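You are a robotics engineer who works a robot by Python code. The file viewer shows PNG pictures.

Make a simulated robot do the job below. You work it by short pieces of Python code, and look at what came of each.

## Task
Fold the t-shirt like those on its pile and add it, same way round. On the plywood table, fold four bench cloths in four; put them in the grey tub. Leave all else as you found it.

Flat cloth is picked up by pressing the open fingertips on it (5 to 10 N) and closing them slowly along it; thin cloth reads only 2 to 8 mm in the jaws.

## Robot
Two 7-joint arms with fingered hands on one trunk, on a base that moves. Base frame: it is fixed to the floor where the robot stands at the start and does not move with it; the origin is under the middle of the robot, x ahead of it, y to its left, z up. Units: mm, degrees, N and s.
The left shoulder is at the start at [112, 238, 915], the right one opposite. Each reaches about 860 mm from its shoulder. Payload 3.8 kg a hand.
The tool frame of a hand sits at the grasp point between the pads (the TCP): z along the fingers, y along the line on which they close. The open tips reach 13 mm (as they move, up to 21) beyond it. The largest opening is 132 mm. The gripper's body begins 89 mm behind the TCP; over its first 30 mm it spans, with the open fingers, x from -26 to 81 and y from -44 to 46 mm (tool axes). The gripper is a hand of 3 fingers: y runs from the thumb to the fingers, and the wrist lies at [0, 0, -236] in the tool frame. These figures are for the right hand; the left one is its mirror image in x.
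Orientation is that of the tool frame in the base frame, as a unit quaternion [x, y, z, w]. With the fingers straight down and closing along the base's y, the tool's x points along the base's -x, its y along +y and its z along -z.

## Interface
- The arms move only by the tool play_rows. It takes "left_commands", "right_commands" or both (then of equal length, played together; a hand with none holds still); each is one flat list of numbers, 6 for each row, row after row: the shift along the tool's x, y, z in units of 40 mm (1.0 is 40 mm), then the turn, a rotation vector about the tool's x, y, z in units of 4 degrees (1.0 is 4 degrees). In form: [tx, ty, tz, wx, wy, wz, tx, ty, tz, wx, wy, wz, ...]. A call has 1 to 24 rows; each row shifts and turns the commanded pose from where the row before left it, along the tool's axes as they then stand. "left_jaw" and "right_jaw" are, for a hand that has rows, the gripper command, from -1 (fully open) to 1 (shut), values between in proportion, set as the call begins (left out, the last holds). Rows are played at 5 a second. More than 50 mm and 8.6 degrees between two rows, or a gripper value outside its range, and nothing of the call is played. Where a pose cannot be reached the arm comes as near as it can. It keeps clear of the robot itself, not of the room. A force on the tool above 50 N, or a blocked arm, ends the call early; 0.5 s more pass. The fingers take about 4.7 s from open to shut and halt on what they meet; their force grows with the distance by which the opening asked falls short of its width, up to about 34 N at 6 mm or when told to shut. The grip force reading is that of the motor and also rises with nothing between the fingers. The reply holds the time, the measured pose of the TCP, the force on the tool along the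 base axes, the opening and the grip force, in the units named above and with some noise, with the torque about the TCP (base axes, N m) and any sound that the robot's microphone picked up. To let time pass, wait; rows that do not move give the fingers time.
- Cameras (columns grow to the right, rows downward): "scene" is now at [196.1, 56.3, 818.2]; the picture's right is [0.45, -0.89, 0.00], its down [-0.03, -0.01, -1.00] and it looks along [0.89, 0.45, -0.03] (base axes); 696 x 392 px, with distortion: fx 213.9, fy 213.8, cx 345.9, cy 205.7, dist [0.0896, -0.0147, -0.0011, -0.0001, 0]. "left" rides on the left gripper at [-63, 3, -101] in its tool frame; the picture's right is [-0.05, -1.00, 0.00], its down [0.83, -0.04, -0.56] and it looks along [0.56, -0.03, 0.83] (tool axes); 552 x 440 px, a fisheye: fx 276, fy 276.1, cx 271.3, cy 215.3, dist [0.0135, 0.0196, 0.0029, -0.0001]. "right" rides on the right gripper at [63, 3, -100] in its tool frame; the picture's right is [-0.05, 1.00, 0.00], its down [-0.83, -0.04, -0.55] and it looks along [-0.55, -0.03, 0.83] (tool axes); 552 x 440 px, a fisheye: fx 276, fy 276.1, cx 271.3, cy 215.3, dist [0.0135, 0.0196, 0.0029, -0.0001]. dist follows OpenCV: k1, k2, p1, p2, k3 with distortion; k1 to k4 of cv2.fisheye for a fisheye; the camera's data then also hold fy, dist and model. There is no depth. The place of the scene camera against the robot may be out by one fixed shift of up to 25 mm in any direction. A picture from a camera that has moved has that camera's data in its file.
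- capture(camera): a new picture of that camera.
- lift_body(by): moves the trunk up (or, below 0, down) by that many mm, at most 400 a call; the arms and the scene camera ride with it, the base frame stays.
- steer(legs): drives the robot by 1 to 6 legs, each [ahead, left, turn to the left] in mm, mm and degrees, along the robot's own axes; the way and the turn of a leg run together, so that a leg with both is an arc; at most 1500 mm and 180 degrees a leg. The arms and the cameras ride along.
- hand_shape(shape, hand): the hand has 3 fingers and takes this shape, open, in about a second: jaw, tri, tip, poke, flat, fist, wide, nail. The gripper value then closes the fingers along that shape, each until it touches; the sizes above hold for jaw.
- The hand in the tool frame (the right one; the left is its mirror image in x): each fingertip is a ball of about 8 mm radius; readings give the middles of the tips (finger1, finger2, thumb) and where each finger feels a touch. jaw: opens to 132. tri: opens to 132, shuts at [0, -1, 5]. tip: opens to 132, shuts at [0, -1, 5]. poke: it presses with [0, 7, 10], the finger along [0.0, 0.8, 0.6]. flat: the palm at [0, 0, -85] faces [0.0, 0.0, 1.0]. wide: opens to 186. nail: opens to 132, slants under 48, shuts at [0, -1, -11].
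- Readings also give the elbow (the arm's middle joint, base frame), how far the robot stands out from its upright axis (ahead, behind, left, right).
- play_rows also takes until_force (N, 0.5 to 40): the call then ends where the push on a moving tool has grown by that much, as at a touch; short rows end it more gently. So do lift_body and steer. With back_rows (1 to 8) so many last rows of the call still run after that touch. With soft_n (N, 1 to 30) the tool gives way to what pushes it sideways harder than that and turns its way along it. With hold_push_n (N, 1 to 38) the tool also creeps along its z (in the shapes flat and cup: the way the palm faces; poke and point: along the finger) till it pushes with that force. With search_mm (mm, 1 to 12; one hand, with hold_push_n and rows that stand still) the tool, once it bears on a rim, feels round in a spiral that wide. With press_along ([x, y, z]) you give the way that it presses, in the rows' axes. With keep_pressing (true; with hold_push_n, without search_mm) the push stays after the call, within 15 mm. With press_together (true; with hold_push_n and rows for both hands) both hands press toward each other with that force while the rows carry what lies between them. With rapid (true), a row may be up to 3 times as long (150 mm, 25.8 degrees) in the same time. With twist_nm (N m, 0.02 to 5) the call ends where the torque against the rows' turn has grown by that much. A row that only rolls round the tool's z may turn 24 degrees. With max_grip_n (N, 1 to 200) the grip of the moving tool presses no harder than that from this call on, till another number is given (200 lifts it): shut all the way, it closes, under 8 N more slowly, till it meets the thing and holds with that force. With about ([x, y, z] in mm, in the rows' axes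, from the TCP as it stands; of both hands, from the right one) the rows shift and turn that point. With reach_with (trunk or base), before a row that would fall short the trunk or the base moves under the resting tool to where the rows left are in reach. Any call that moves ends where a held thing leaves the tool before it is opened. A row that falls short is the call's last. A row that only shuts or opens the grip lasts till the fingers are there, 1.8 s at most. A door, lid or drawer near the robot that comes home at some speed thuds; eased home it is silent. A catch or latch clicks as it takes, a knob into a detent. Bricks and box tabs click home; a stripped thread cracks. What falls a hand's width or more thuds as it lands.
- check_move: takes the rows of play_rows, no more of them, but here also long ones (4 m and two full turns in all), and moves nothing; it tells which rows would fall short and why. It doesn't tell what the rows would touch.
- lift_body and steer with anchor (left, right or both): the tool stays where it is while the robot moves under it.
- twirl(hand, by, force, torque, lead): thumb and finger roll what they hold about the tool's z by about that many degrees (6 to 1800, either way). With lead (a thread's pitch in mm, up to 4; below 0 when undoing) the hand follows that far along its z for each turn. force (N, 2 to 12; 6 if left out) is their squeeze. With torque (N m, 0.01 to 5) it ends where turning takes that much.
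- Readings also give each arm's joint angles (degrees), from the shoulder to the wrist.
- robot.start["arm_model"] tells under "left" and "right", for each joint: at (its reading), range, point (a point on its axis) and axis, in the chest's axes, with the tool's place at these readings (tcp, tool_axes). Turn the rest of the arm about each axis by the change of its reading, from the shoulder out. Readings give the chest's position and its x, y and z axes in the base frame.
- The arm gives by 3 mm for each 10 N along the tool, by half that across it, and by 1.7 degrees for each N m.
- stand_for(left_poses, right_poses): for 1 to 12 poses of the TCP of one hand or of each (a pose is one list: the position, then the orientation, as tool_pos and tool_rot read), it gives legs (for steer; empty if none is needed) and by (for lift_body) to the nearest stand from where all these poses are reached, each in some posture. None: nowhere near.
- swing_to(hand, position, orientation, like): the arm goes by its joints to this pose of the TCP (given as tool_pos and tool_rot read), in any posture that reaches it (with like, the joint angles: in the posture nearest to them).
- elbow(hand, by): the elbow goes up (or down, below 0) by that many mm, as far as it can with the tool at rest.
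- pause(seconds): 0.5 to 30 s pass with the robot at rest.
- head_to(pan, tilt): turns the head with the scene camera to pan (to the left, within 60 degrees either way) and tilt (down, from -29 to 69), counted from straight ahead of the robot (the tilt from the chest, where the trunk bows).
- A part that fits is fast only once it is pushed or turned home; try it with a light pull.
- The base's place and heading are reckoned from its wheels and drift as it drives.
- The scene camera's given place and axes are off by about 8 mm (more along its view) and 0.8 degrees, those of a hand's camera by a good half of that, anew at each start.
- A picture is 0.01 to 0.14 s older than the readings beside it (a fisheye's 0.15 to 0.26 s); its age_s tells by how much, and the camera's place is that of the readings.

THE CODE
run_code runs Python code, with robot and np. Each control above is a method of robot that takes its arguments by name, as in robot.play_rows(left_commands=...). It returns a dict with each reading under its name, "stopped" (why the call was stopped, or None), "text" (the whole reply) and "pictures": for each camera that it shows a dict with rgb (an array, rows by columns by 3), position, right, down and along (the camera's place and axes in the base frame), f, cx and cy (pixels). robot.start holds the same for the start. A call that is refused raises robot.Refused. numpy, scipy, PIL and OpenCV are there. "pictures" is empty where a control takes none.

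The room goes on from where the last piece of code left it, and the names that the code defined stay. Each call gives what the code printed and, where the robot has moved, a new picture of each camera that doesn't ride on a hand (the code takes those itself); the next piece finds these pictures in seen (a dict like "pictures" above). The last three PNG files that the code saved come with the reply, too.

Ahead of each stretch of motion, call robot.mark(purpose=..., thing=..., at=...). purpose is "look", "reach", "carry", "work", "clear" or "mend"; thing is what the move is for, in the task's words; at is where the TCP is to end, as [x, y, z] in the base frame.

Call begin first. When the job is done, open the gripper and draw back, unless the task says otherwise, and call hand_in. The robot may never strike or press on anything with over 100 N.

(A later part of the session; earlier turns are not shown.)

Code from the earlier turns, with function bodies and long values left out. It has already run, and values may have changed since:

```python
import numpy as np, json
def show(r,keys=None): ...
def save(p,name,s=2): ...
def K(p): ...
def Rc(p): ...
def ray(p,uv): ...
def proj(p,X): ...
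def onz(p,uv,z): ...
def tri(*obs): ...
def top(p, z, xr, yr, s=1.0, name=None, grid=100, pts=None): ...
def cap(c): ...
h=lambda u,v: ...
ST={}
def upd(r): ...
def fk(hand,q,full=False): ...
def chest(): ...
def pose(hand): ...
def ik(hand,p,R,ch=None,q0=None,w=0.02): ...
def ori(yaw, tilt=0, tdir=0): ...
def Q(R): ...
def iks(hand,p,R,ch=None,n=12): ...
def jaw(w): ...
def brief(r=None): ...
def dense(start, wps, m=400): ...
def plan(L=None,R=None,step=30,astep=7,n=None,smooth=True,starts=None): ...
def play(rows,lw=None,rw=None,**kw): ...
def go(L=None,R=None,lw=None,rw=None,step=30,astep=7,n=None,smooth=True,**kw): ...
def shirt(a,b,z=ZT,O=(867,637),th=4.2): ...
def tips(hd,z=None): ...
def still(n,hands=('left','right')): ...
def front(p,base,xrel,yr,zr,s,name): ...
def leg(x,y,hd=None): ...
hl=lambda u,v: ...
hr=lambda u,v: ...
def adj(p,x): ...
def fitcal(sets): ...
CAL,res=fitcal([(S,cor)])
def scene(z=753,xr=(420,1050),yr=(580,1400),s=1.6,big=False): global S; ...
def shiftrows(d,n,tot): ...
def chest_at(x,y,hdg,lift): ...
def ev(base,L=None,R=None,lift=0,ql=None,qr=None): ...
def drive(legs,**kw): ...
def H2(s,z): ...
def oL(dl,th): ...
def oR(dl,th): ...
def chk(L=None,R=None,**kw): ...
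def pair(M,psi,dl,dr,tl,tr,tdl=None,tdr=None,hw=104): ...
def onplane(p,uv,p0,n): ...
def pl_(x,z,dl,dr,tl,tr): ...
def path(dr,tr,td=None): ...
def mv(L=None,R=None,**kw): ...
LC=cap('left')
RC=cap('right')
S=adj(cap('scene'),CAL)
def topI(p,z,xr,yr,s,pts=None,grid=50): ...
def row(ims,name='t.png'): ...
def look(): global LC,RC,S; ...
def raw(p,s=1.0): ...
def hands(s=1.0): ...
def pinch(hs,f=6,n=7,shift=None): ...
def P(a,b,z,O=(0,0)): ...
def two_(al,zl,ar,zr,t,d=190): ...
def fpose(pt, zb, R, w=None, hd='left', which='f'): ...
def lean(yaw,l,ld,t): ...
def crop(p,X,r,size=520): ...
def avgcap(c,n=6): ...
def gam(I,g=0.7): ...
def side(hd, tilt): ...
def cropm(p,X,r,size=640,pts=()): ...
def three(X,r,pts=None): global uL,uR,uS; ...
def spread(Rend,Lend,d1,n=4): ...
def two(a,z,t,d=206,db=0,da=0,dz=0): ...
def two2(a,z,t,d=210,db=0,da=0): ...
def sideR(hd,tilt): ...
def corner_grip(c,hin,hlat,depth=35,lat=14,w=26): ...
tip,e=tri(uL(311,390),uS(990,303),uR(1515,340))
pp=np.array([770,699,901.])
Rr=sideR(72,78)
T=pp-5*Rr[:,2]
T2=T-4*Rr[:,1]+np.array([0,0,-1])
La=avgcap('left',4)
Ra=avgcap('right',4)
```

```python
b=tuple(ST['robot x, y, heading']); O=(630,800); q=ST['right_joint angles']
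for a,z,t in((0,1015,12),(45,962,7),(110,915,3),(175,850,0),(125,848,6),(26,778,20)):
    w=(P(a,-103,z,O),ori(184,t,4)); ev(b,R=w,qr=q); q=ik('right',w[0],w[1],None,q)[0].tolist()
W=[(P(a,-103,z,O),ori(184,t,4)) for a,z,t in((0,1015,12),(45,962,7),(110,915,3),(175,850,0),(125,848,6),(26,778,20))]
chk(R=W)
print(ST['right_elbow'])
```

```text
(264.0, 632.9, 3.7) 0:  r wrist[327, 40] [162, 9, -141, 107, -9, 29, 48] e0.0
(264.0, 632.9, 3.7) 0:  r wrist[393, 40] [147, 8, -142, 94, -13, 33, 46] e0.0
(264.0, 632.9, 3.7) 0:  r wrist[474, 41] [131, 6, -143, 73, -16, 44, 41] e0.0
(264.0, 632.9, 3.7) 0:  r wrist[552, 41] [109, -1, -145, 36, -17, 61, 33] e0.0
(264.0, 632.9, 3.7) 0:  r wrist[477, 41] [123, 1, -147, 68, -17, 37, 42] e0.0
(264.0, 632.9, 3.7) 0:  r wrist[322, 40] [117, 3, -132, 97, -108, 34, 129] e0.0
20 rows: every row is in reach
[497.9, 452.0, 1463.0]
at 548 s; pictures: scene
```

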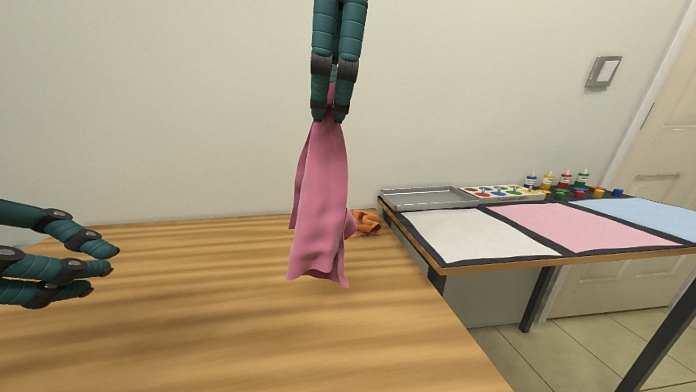

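```python
pp=np.array([790,687,932.]); Rl=side(-74,66); T=pp-5*Rl[:,2]
robot.mark(purpose='reach',thing='pink bench cloth, second corner',at=T.round().tolist())
mv(L=[(T-120*Rl[:,2]+np.array([-8,0,-25]),side(-70,56)),(T-50*Rl[:,2],Rl)],lw=30,step=24,astep=5)
La=avgcap('left',3); Sa=adj(avgcap('scene',3),CAL); Ra=avgcap('right',2); three(pp,60,[pp])
```

```text
8 rows: every row is in reach
t 550.5 stopped None base [264.0, 632.9, 3.7] trunk [-482.0, 0.0]
  left [775.4, 734.1, 955.0] F [0.5, 0.9, 0.3] w 29.6 g 0.1 q [52, 54, -47, 92, -58, 43, 28]
  right [759.1, 630.7, 1084.6] F [-0.7, -0.8, -0.1] w 0.0 g 33.5 q [152, 28, -147, 93, -12, 40, 34]
  left_touch [[-16.4, 20.1, 14.1], [7.1, 19.3, 15.4], None]
  right_touch [[11.8, 20.1, 13.7], None, None]
at 550 s; pictures: scene, c.png
```

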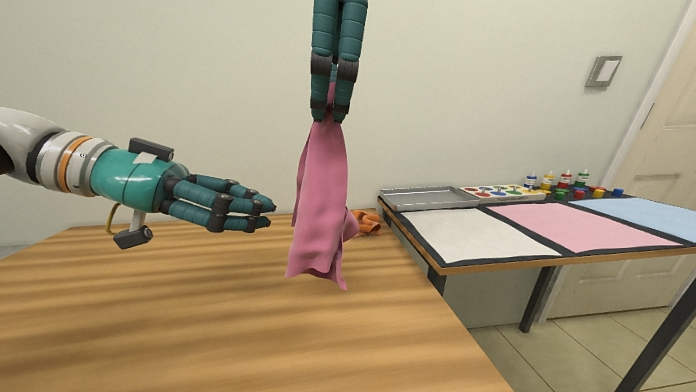

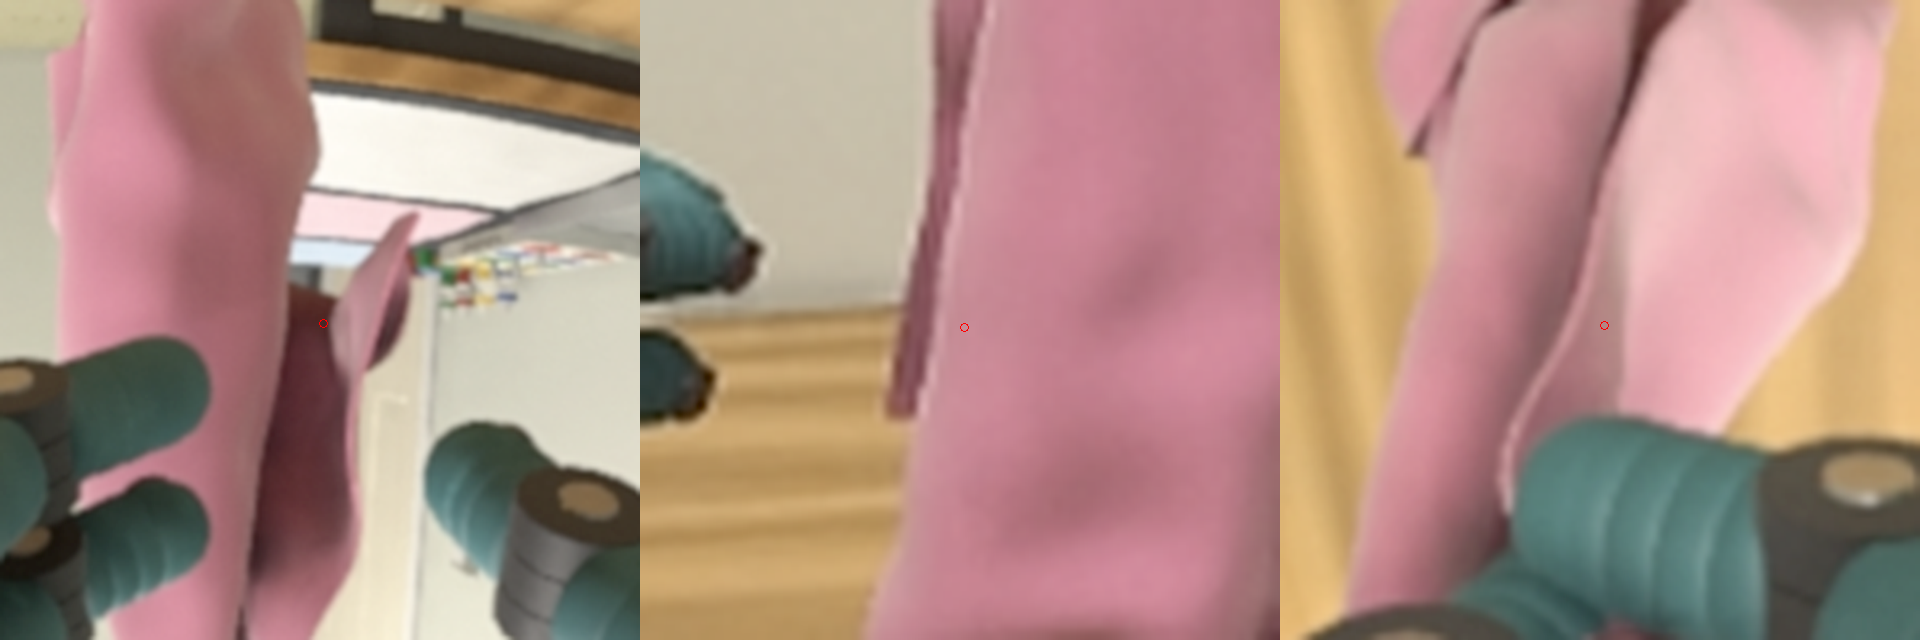

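```python
p,R=pose('left')
tip,e=tri(uL(417,213),uS(885,417)); print(tip,e,R.T@(tip-p))
for nm,a,b_ in(('hem1',(385,300),(900,335)),('hem2',(355,400),(918,230)),('hem3',(350,480),(932,130))):
    X,e=tri(uL(*a),uS(*b_)); print(nm,X,e,(R.T@(X-p)).round())
for nm,a,b_ in(('lobe1',(290,280),(925,390)),('lobe2',(200,280),(925,390)),('lobe3',(318,150),(895,560))):
    X,e=tri(uL(*a),uS(*b_)); print(nm,X,e,(R.T@(X-p)).round())
```

```text
[799.6 704.6 911.1] [array([-1. , -2.4]), array([-0. , -0.9])] [-25.77618118 -15.2177467   49.87092007]
hem1 [797.  699.9 927.7] [array([0., 0.]), array([0., 0.])] [ -9. -11.  47.]
hem2 [795.1 694.3 947.4] [array([1. , 2.9]), array([0.2, 1.2])] [11. -8. 43.]
hem3 [797.  690.  964.2] [array([1.5, 5.3]), array([0.6, 2.2])] [28. -9. 40.]
lobe1 [781.2 693.4 924.5] [array([-0.3, -0.8]), array([-0. , -0.3])] [-11.   6.  50.]
lobe2 [766.8 691.1 928. ] [array([1.8, 4.2]), array([0. , 1.8])] [-9. 20. 47.]
lobe3 [780.  700.5 897.2] [array([ -5.1, -10. ]), array([ 0.3, -4.1])] [-39.   5.  54.]
at 550 s; pictures: none, as the robot has not moved
```

```python
T1=p+R@np.array([-6,-19,28.]); T2=p+R@np.array([-6,-18,62.])
mv(L=[(T1,R),(T2,R)],lw=22,step=11)
La=avgcap('left',2); Sa=adj(avgcap('scene',2),CAL); Ra=avgcap('right',2); three(T2,60,[T2])
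```

```text
7 rows: every row is in reach
t 552.4 stopped None base [264.0, 632.9, 3.7] trunk [-482.0, 0.0]
  left [807.3, 687.6, 923.7] F [0.2, 0.9, 0.3] w 22.4 g 0.0 q [56, 44, -51, 81, -61, 41, 26]
  right [759.0, 630.8, 1084.5] F [-0.9, -0.7, 0.0] w 0.0 g 33.9 q [152, 28, -147, 93, -12, 40, 34]
  left_touch [[-16.4, 20.1, 14.1], [7.1, 19.3, 15.4], None]
  right_touch [[11.8, 20.1, 13.7], None, None]
at 554 s; pictures: scene, c.png
```

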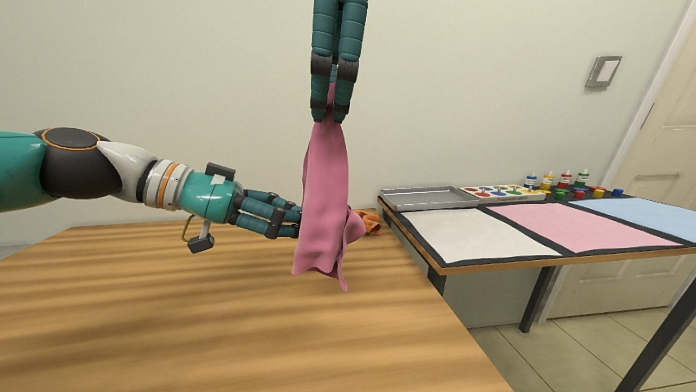

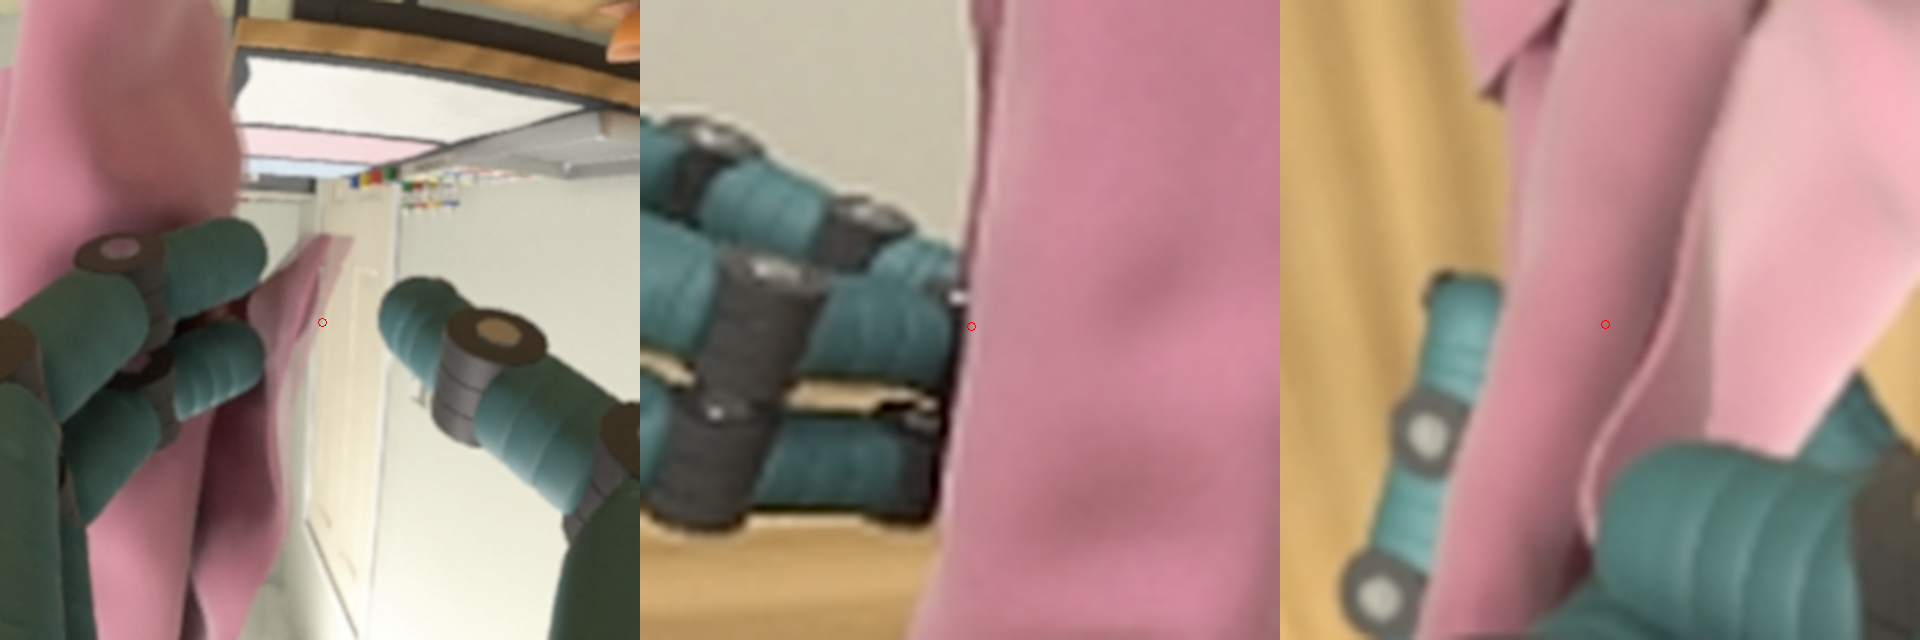

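```python
p,R=pose('left')
La=avgcap('left',4); Sa=adj(avgcap('scene',5),CAL); three(T2,45,[T2])
print(np.round(R.T@(La['position']-p)))
```

```text
[ -63.    3. -100.]
at 554 s; pictures: c.png
```

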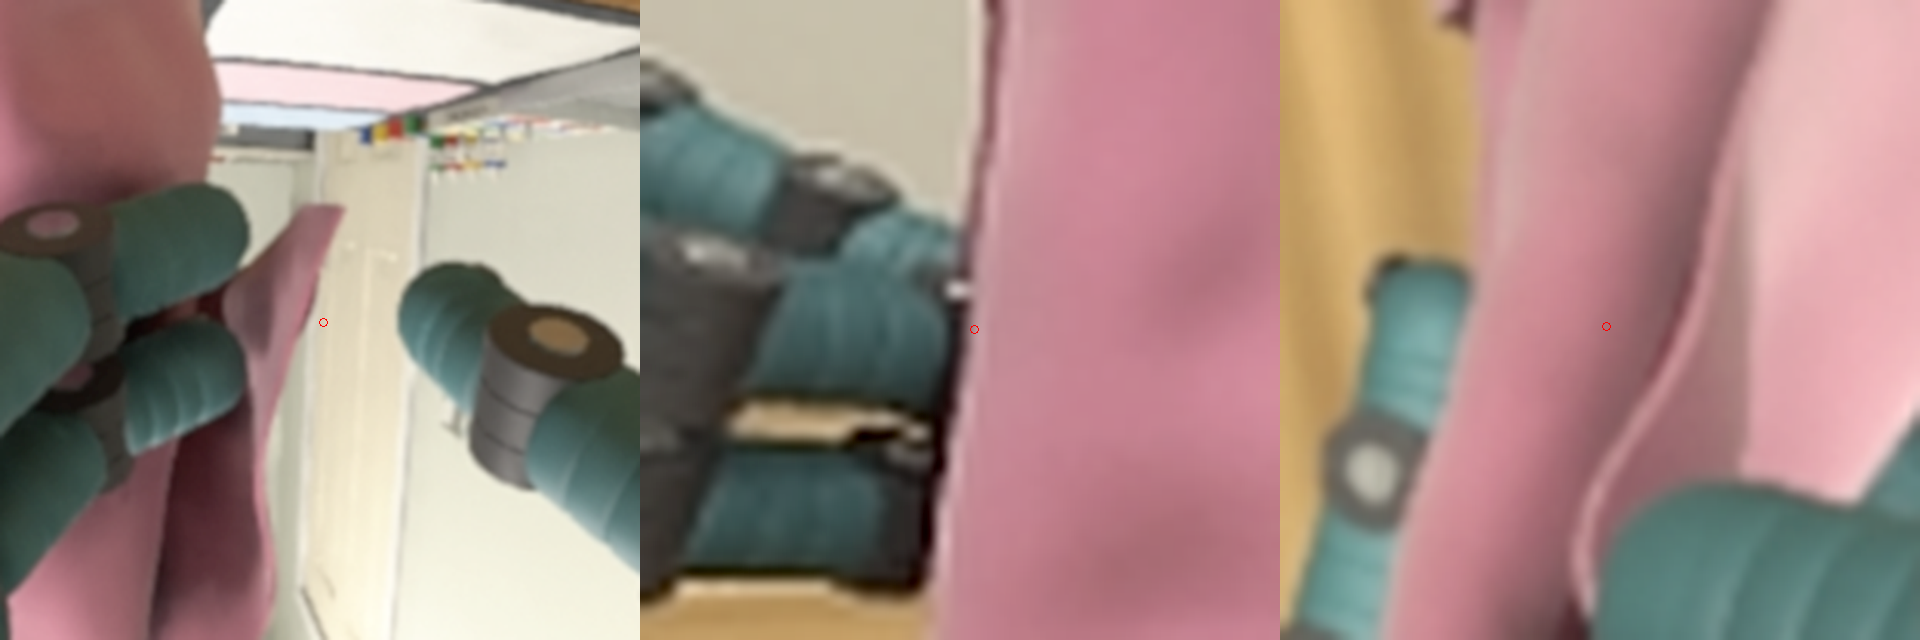

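```python
mv(R=[((782,624,1084.5),ori(195,14,55)),((801.5,625,1084.5),ori(210,14,70))],step=10,astep=4)
robot.pause(seconds=0.5)
La=avgcap('left',3); Sa=adj(avgcap('scene',3),CAL); Ra=avgcap('right',2); three(T2,50,[T2])
```

```text
8 rows: every row is in reach
t 556.0 stopped None base [264.0, 632.9, 3.7] trunk [-482.0, 0.0]
  left [807.2, 687.6, 923.7] F [0.3, 0.8, 0.6] w 22.4 g 0.0 q [55, 44, -51, 81, -61, 42, 26]
  right [802.2, 624.3, 1084.2] F [-0.9, -0.9, 0.2] w 0.0 g 33.8 q [133, 38, -128, 77, -29, 56, 9]
  left_touch [[-16.4, 20.1, 14.1], [7.1, 19.3, 15.4], None]
  right_touch [[11.8, 20.1, 13.7], None, None]
at 557 s; pictures: scene, c.png
```

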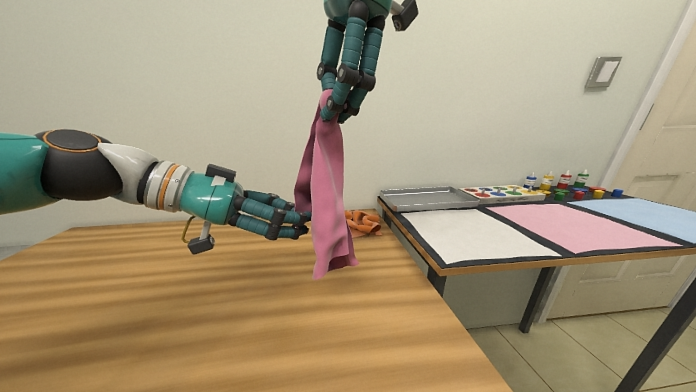

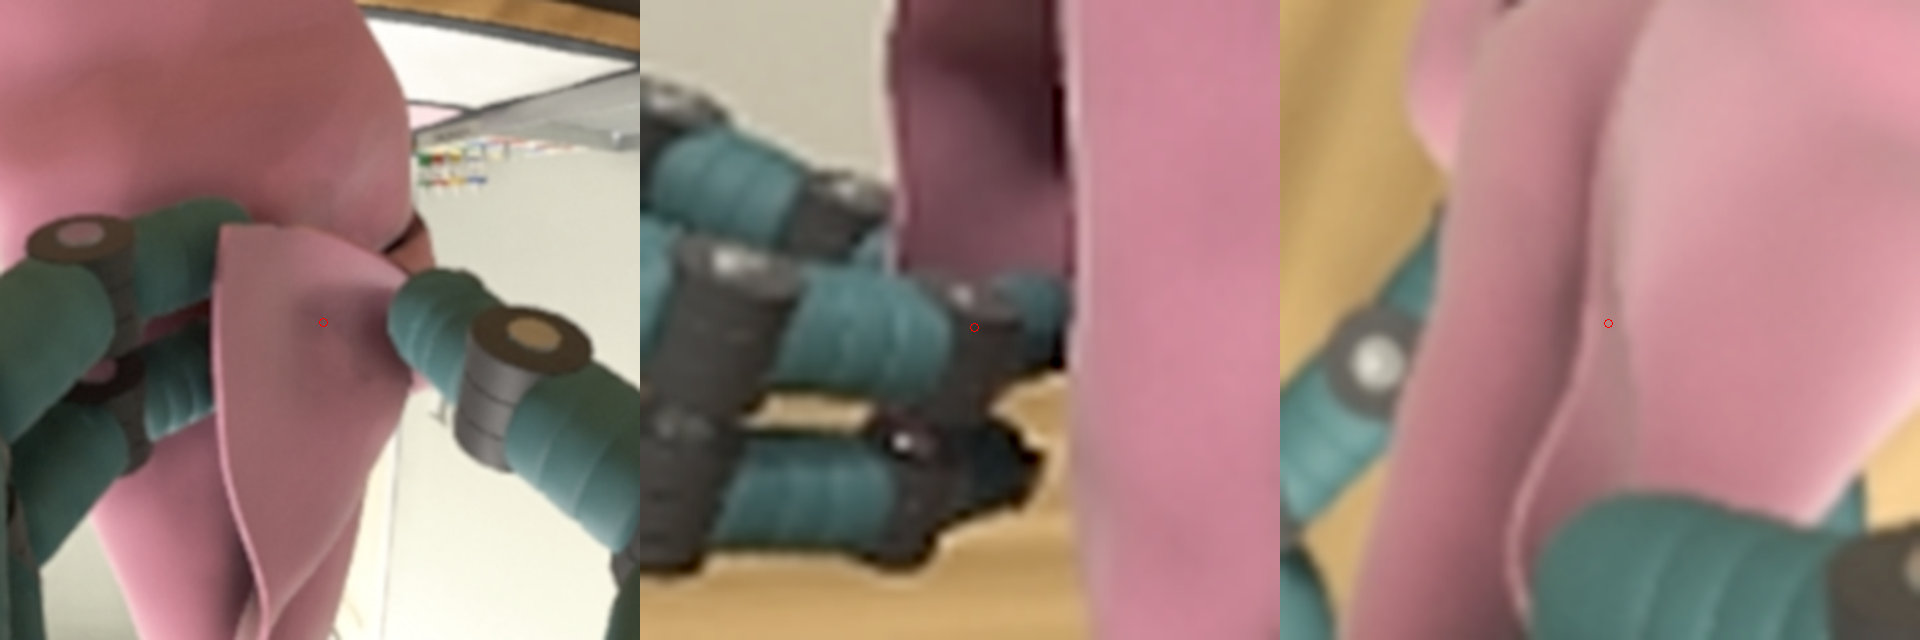

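```python
robot.mark(purpose='work',thing='pink bench cloth: grip the second corner',at=T2.round().tolist())
play(still(5,('left',)),lw=0); brief(); print(ST['left_fingertips'], np.linalg.norm(pose('left')[0]-pose('right')[0]))
La=avgcap('left',2); Sa=adj(avgcap('scene',2),CAL); Ra=avgcap('right',2); three(T2,50,[T2])
```

```text
t 559.3 stopped None base [264.0, 632.9, 3.7] trunk [-482.0, 0.0]
  left [807.1, 687.7, 923.8] F [0.3, 1.0, 0.6] w 0.0 g 33.9 q [55, 44, -51, 81, -61, 42, 26]
  right [802.1, 624.4, 1084.4] F [-1.2, -0.7, 0.2] w 0.0 g 34.0 q [134, 38, -128, 77, -29, 56, 9]
  left_touch [[-16.4, 20.1, 14.1], [7.1, 19.3, 15.4], None]
  right_touch [[11.8, 20.1, 13.7], None, None]
[[-12.3, -0.5, 5.3], [12.3, 3.2, 6.5], [-0.1, -2.4, 3.9]] 172.69698897201437
at 560 s; pictures: scene, c.png
```

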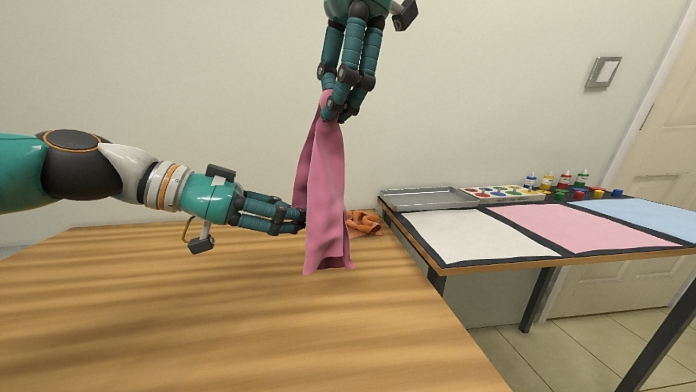

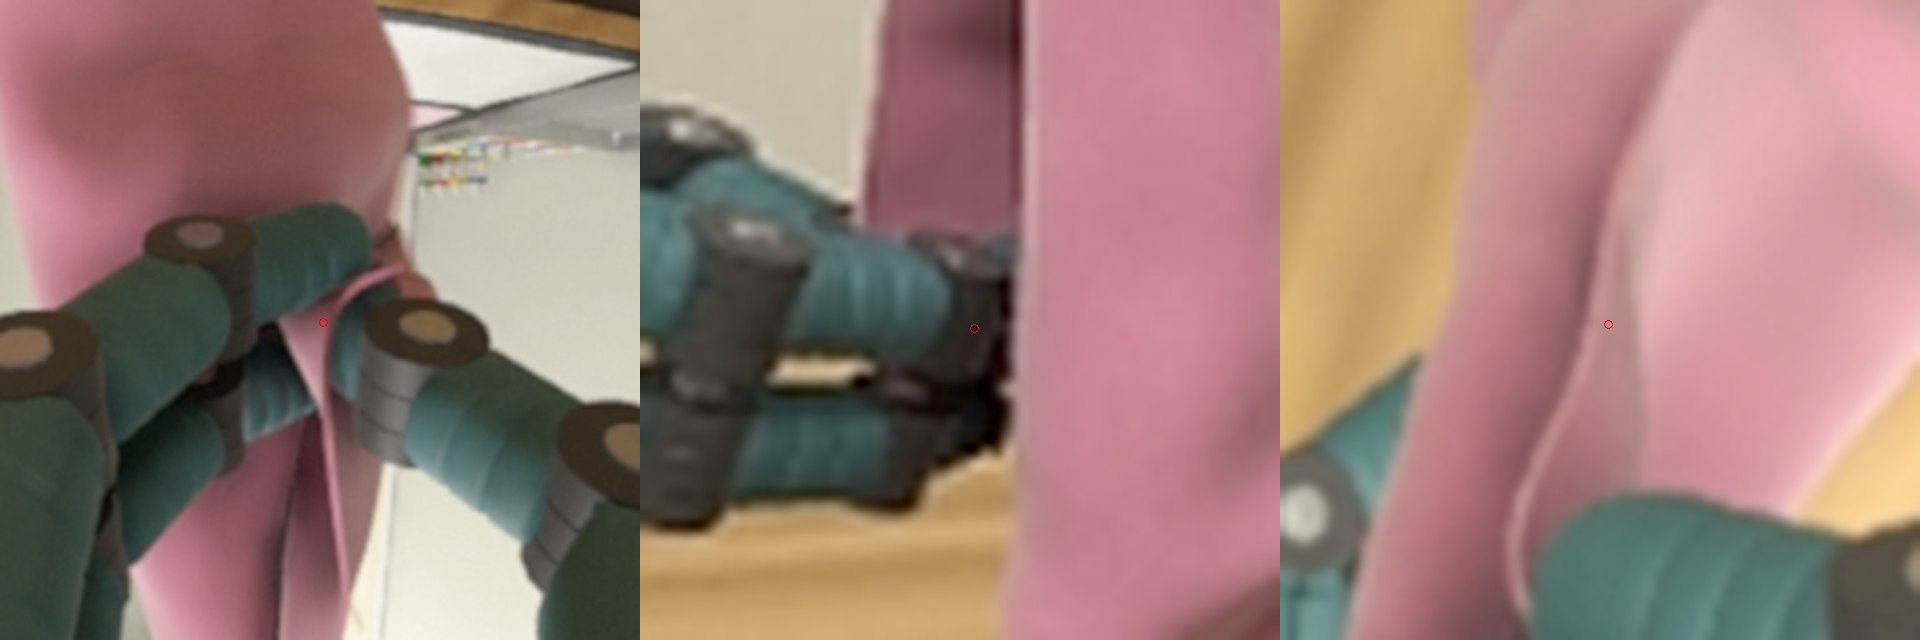

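```python
robot.mark(purpose='work',thing='pink bench cloth: spread it between both hands',at=[635,810,1020])
O=(640,812)
Le=(P(0,92,1020,O),ori(184,12,4)); Re=(P(0,-92,1020,O),ori(184,12,4))
Ls,Rs=spread(Re,Le,184)
mv(L=Ls,R=Rs,step=22,astep=6)
r=upd(robot.head_to(pan=28,tilt=48))
look(); row([raw(S,1.5)],'s.png'); row([raw(LC,1.3),raw(RC,1.3)],'h.png')
```

```text
14 rows: every row is in reach
t 563.0 stopped None base [264.0, 632.9, 3.7] trunk [-482.0, 0.0]
  left [633.3, 904.5, 1018.7] F [0.8, 0.7, 0.5] w 0.0 g 33.6 q [86, 83, -68, 130, -90, 82, 68]
  right [646.3, 720.0, 1019.4] F [-0.7, -0.5, 0.6] w 0.0 g 34.3 q [151, 18, -128, 102, -40, 39, 73]
  left_touch [[-16.4, 20.1, 14.1], [7.1, 19.3, 15.4], None]
  right_touch [[11.8, 20.1, 13.7], None, None]
at 565 s; pictures: scene, s.png, h.png
```

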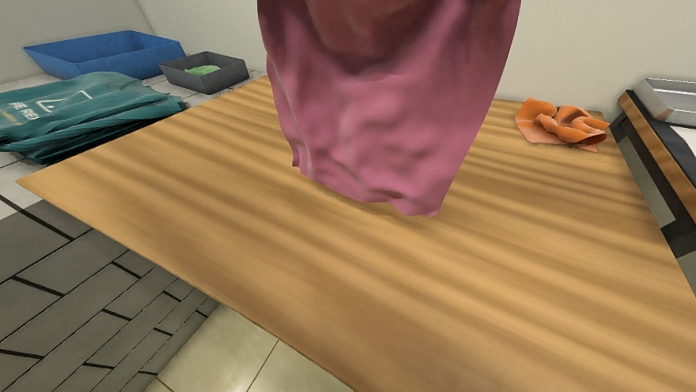

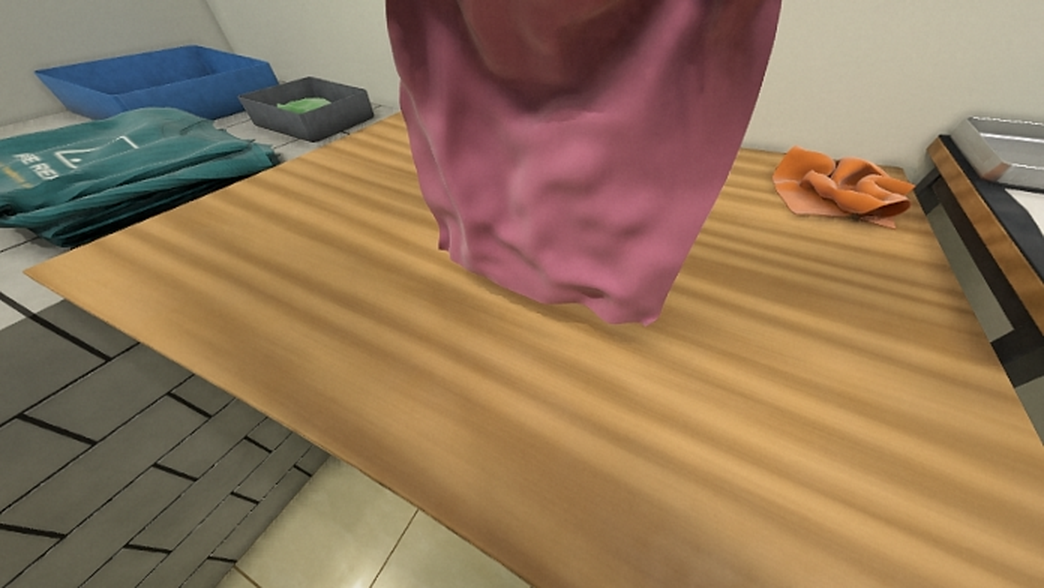

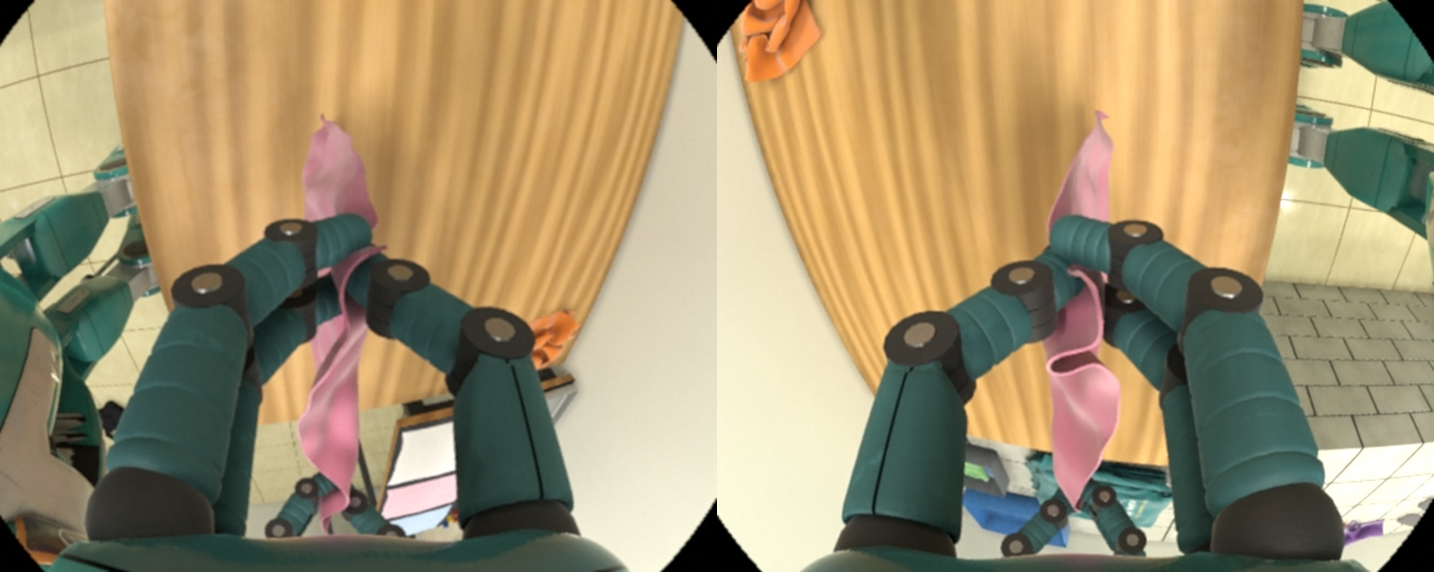

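```python
print('BL',tri((S,(440/1.5,250/1.5)),(LC,(322/1.3,115/1.3))))
print('BR',tri((S,(652/1.5,324/1.5)),(RC,(1100/1.3-552,111/1.3))))
robot.mark(purpose='work',thing='pink bench cloth: lay the lower half on the table',at=[812,824,850])
W=[two(-8,990,10,194),two(40,964,7,198),two(105,916,4,198),two(175,850,3,198)]
mv(L=[w[0] for w in W],R=[w[1] for w in W],step=18)
look(); row([raw(S,1.5),topI(S,750,(560,900),(640,1000),1.7)],'s.png'); row([raw(LC,1.3),raw(RC,1.3)],'h.png')
```

```text
BL (array([651.3, 924.6, 795.5]), [array([ 1.4, -0.6]), array([-1.8, -1.4])])
BR (array([668.7, 694.4, 794.7]), [array([-1.8, -1.3]), array([ 0.6, -2.3])])
15 rows: every row is in reach
t 568.8 stopped None base [264.0, 632.9, 3.7] trunk [-482.0, 0.0]
  left [806.9, 923.7, 849.4] F [0.3, 0.7, 0.5] w 0.0 g 34.1 q [78, 50, -77, 71, -94, 75, 37]
  right [821.4, 725.5, 850.5] F [-0.9, -0.9, 0.1] w 0.0 g 33.8 q [104, 1, -127, 32, -41, 63, 40]
  left_touch [[-16.4, 20.1, 14.1], [7.1, 19.3, 15.4], None]
  right_touch [[11.8, 20.1, 13.7], None, None]
at 569 s; pictures: scene, s.png, h.png
```

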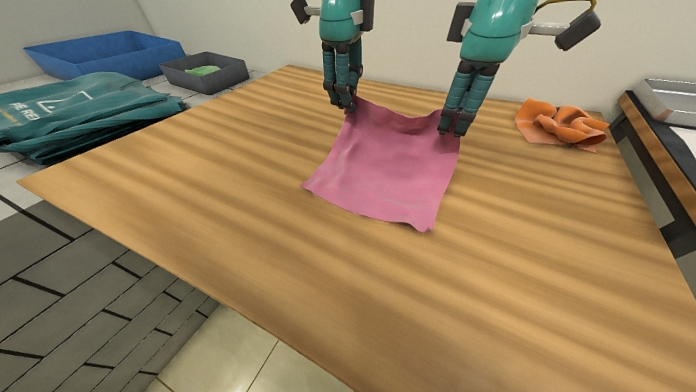

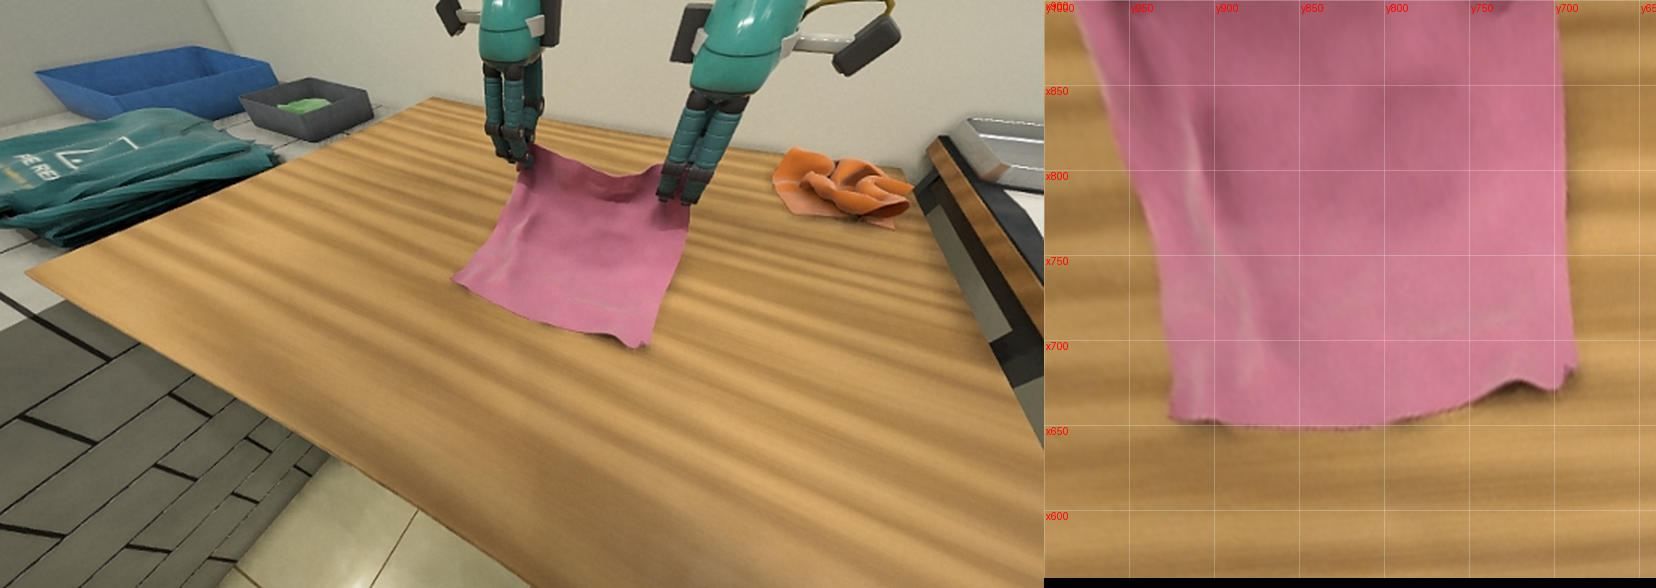

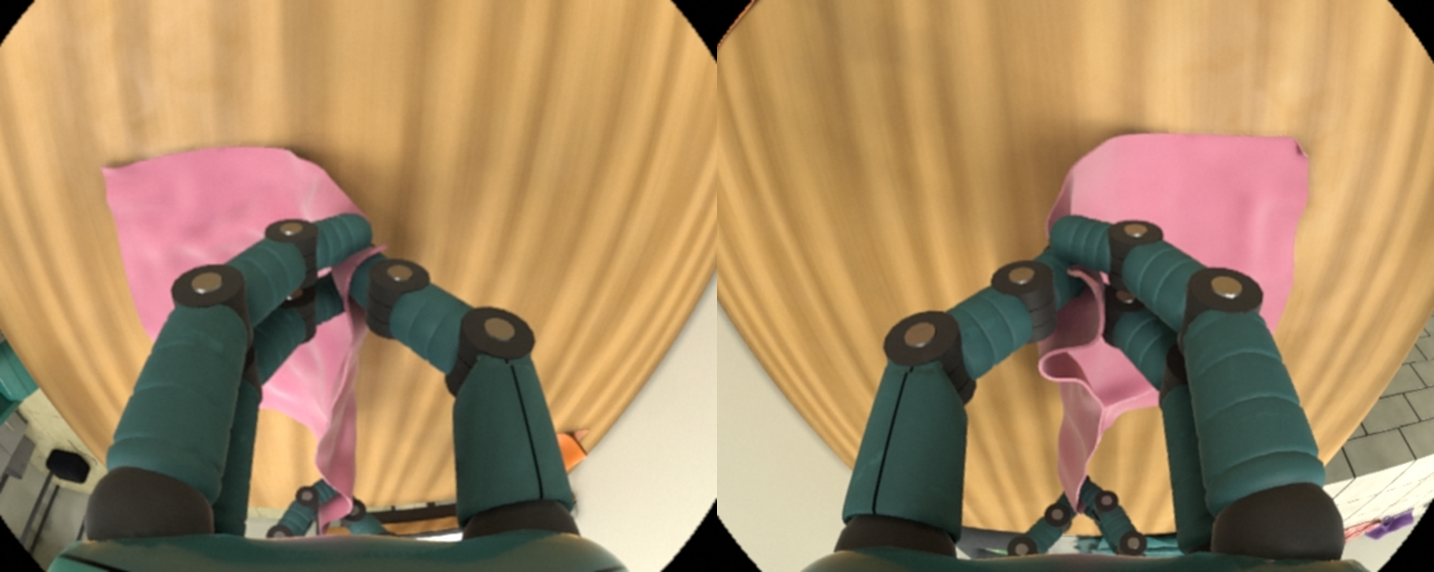

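```python
cl=onz(LC,(103/1.3,168/1.3),752)[0]; cr=onz(RC,(1310/1.3-552,140/1.3),751)[0]
print(cl.round(),cr.round(),onz(S,[(451/1.5,278/1.5),(647/1.5,349/1.5)],751).round())
e=(cl-cr); e[2]=0; e/=np.linalg.norm(e); n_=np.array([e[1],-e[0],0]); mid=(cl+cr)/2; hd=float(np.degrees(np.arctan2(n_[1],n_[0]))); print(np.linalg.norm(cl-cr),hd)
robot.mark(purpose='work',thing='pink bench cloth: first fold',at=(mid+26*n_+[0,0,25]).round().tolist())
W=[two2(120,848,6,202,db=3),two2(65,818,14,206,db=4),two2(26,778,20,208,db=4,da=-2)]
mv(L=[w[0] for w in W],R=[w[1] for w in W],step=16)
look(); row([raw(S,1.5),topI(S,752,(560,900),(640,1000),1.7)],'s.png'); row([raw(LC,1.3),raw(RC,1.3)],'h.png')
```

```text
[656. 924. 752.] [684. 687. 751.] [[654. 923. 751.]
 [677. 686. 751.]]
238.5369593433977 6.74132882285018
10 rows: every row is in reach
t 571.5 stopped None base [264.0, 632.9, 3.7] trunk [-482.0, 0.0]
  left [681.1, 915.6, 778.2] F [0.7, 0.7, 0.0] w 0.0 g 34.6 q [62, 66, -83, 115, -133, 61, 79]
  right [708.8, 709.2, 778.4] F [-0.8, -0.8, -0.2] w 0.0 g 33.9 q [116, 4, -134, 87, -96, 30, 111]
  left_touch [[-16.4, 20.1, 14.1], [7.1, 19.3, 15.4], None]
  right_touch [[11.8, 20.1, 13.7], None, None]
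at 573 s; pictures: scene, s.png, h.png
```

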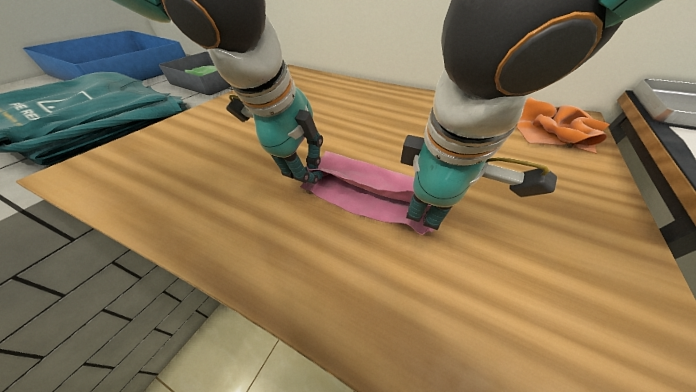

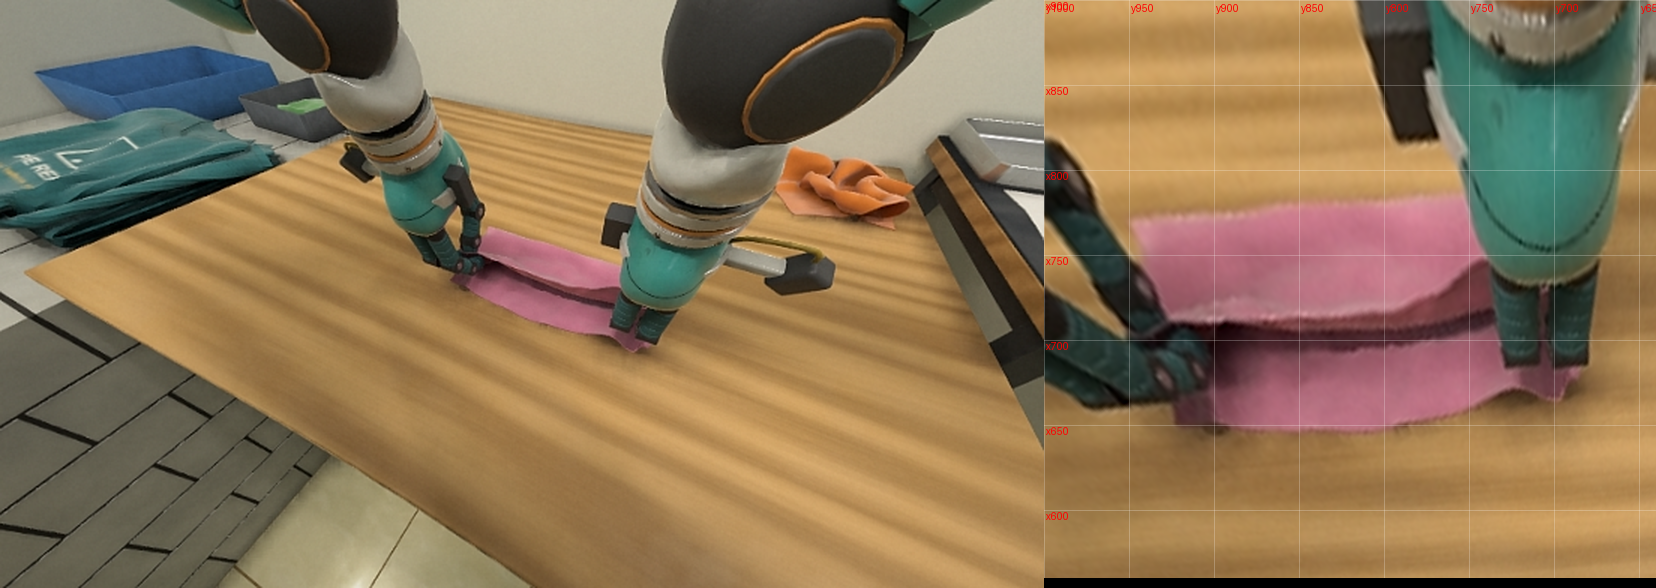

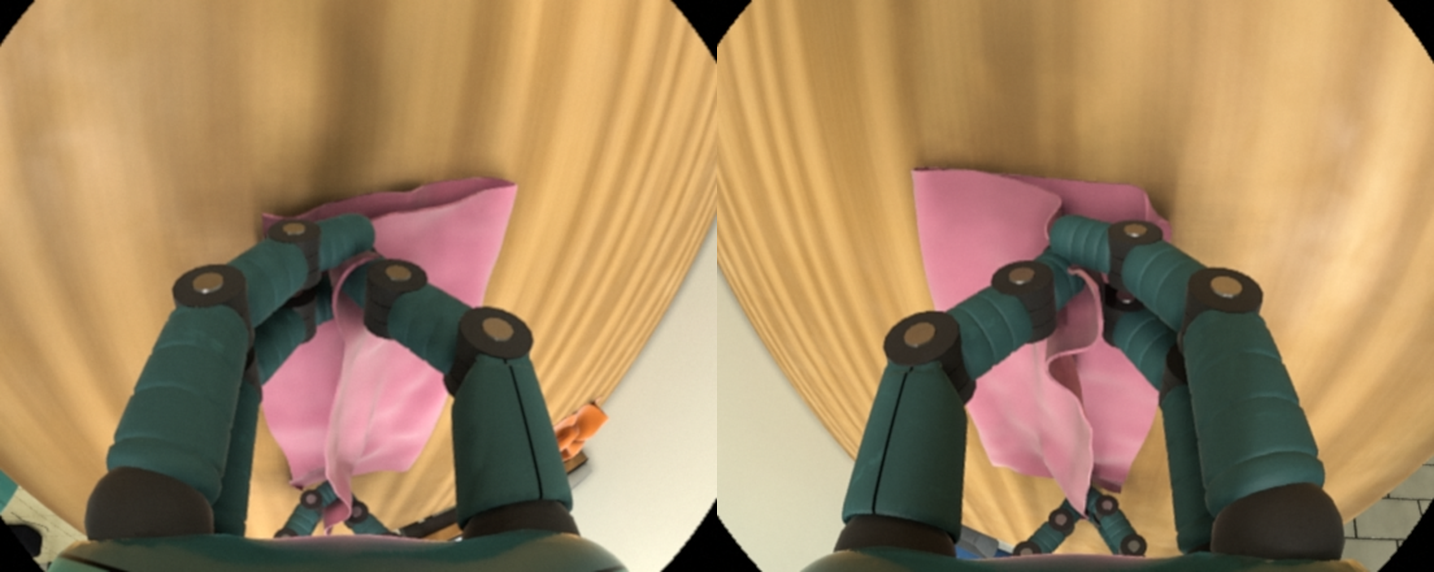

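```python
a=onz(LC,[(262/1.3,213/1.3)],752)[0]; f=onz(LC,[(517/1.3,184/1.3)],753)[0]; print('L',a.round(),f.round(),(f-a)@n_)
a2=onz(RC,[(1168/1.3-552,222/1.3)],751)[0]; f2=onz(RC,[(913/1.3-552,169/1.3)],753)[0]; print('R',a2.round(),f2.round(),(f2-a2)@n_)
go(L=[(pose('left')[0]-5*n_-[0,0,2],pose('left')[1])],R=[(pose('right')[0]-3*n_-[0,0,2],pose('right')[1])],n=2)
robot.mark(purpose='clear',thing='pink bench cloth: let go of the corners',at=[670,915,825])
play(shiftrows({'left':-6*n_,'right':-6*n_},5,5),lw=30,rw=30)
pl,Rl=pose('left'); pr,Rr=pose('right')
ctr=mid+56*n_+np.array([0,3,0])
robot.mark(purpose='reach',thing='pink bench cloth, middle of the strip',at=[ctr[0],ctr[1],764])
mv(L=[(pl+[-8,0,45],Rl),(ctr+[0,45,105],ori(140,8,hd)),(ctr+[0,6,75],ori(90+hd))],R=[(pr+[-8,0,45],Rr),(pr+[0,-100,105],ori(186,8,hd)),(np.array([720,480,900.]),ori(184))],lw=50,step=30)
look(); row([raw(S,1.5),topI(S,752,(560,900),(640,1000),1.7)],'s.png'); row([raw(LC,1.3),topI(LC,752,(560,900),(640,1000),1.7,pts=tips('left'))],'h.png')
```

```text
L [655. 925. 752.] [771. 944. 753.] 117.90438113151885
R [681. 697. 751.] [795. 693. 753.] 112.39553193392764
15 rows: every row is in reach
t 580.4 stopped None base [264.0, 633.0, 3.7] trunk [-482.0, 0.0]
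  left [725.7, 821.4, 826.1] F [0.0, 0.4, 0.7] w 50.6 g 0.0 q [81, 48, -86, 91, -94, 71, -27]
  right [718.7, 479.0, 899.9] F [-0.4, -0.4, 0.5] w 30.8 g 0.1 q [116, 53, -125, 104, -70, 49, 58]
  left_touch [[-16.4, 20.1, 14.1], [7.1, 19.3, 15.4], None]
  right_touch [[11.8, 20.1, 13.7], None, None]
at 580 s; pictures: scene, s.png, h.png
```

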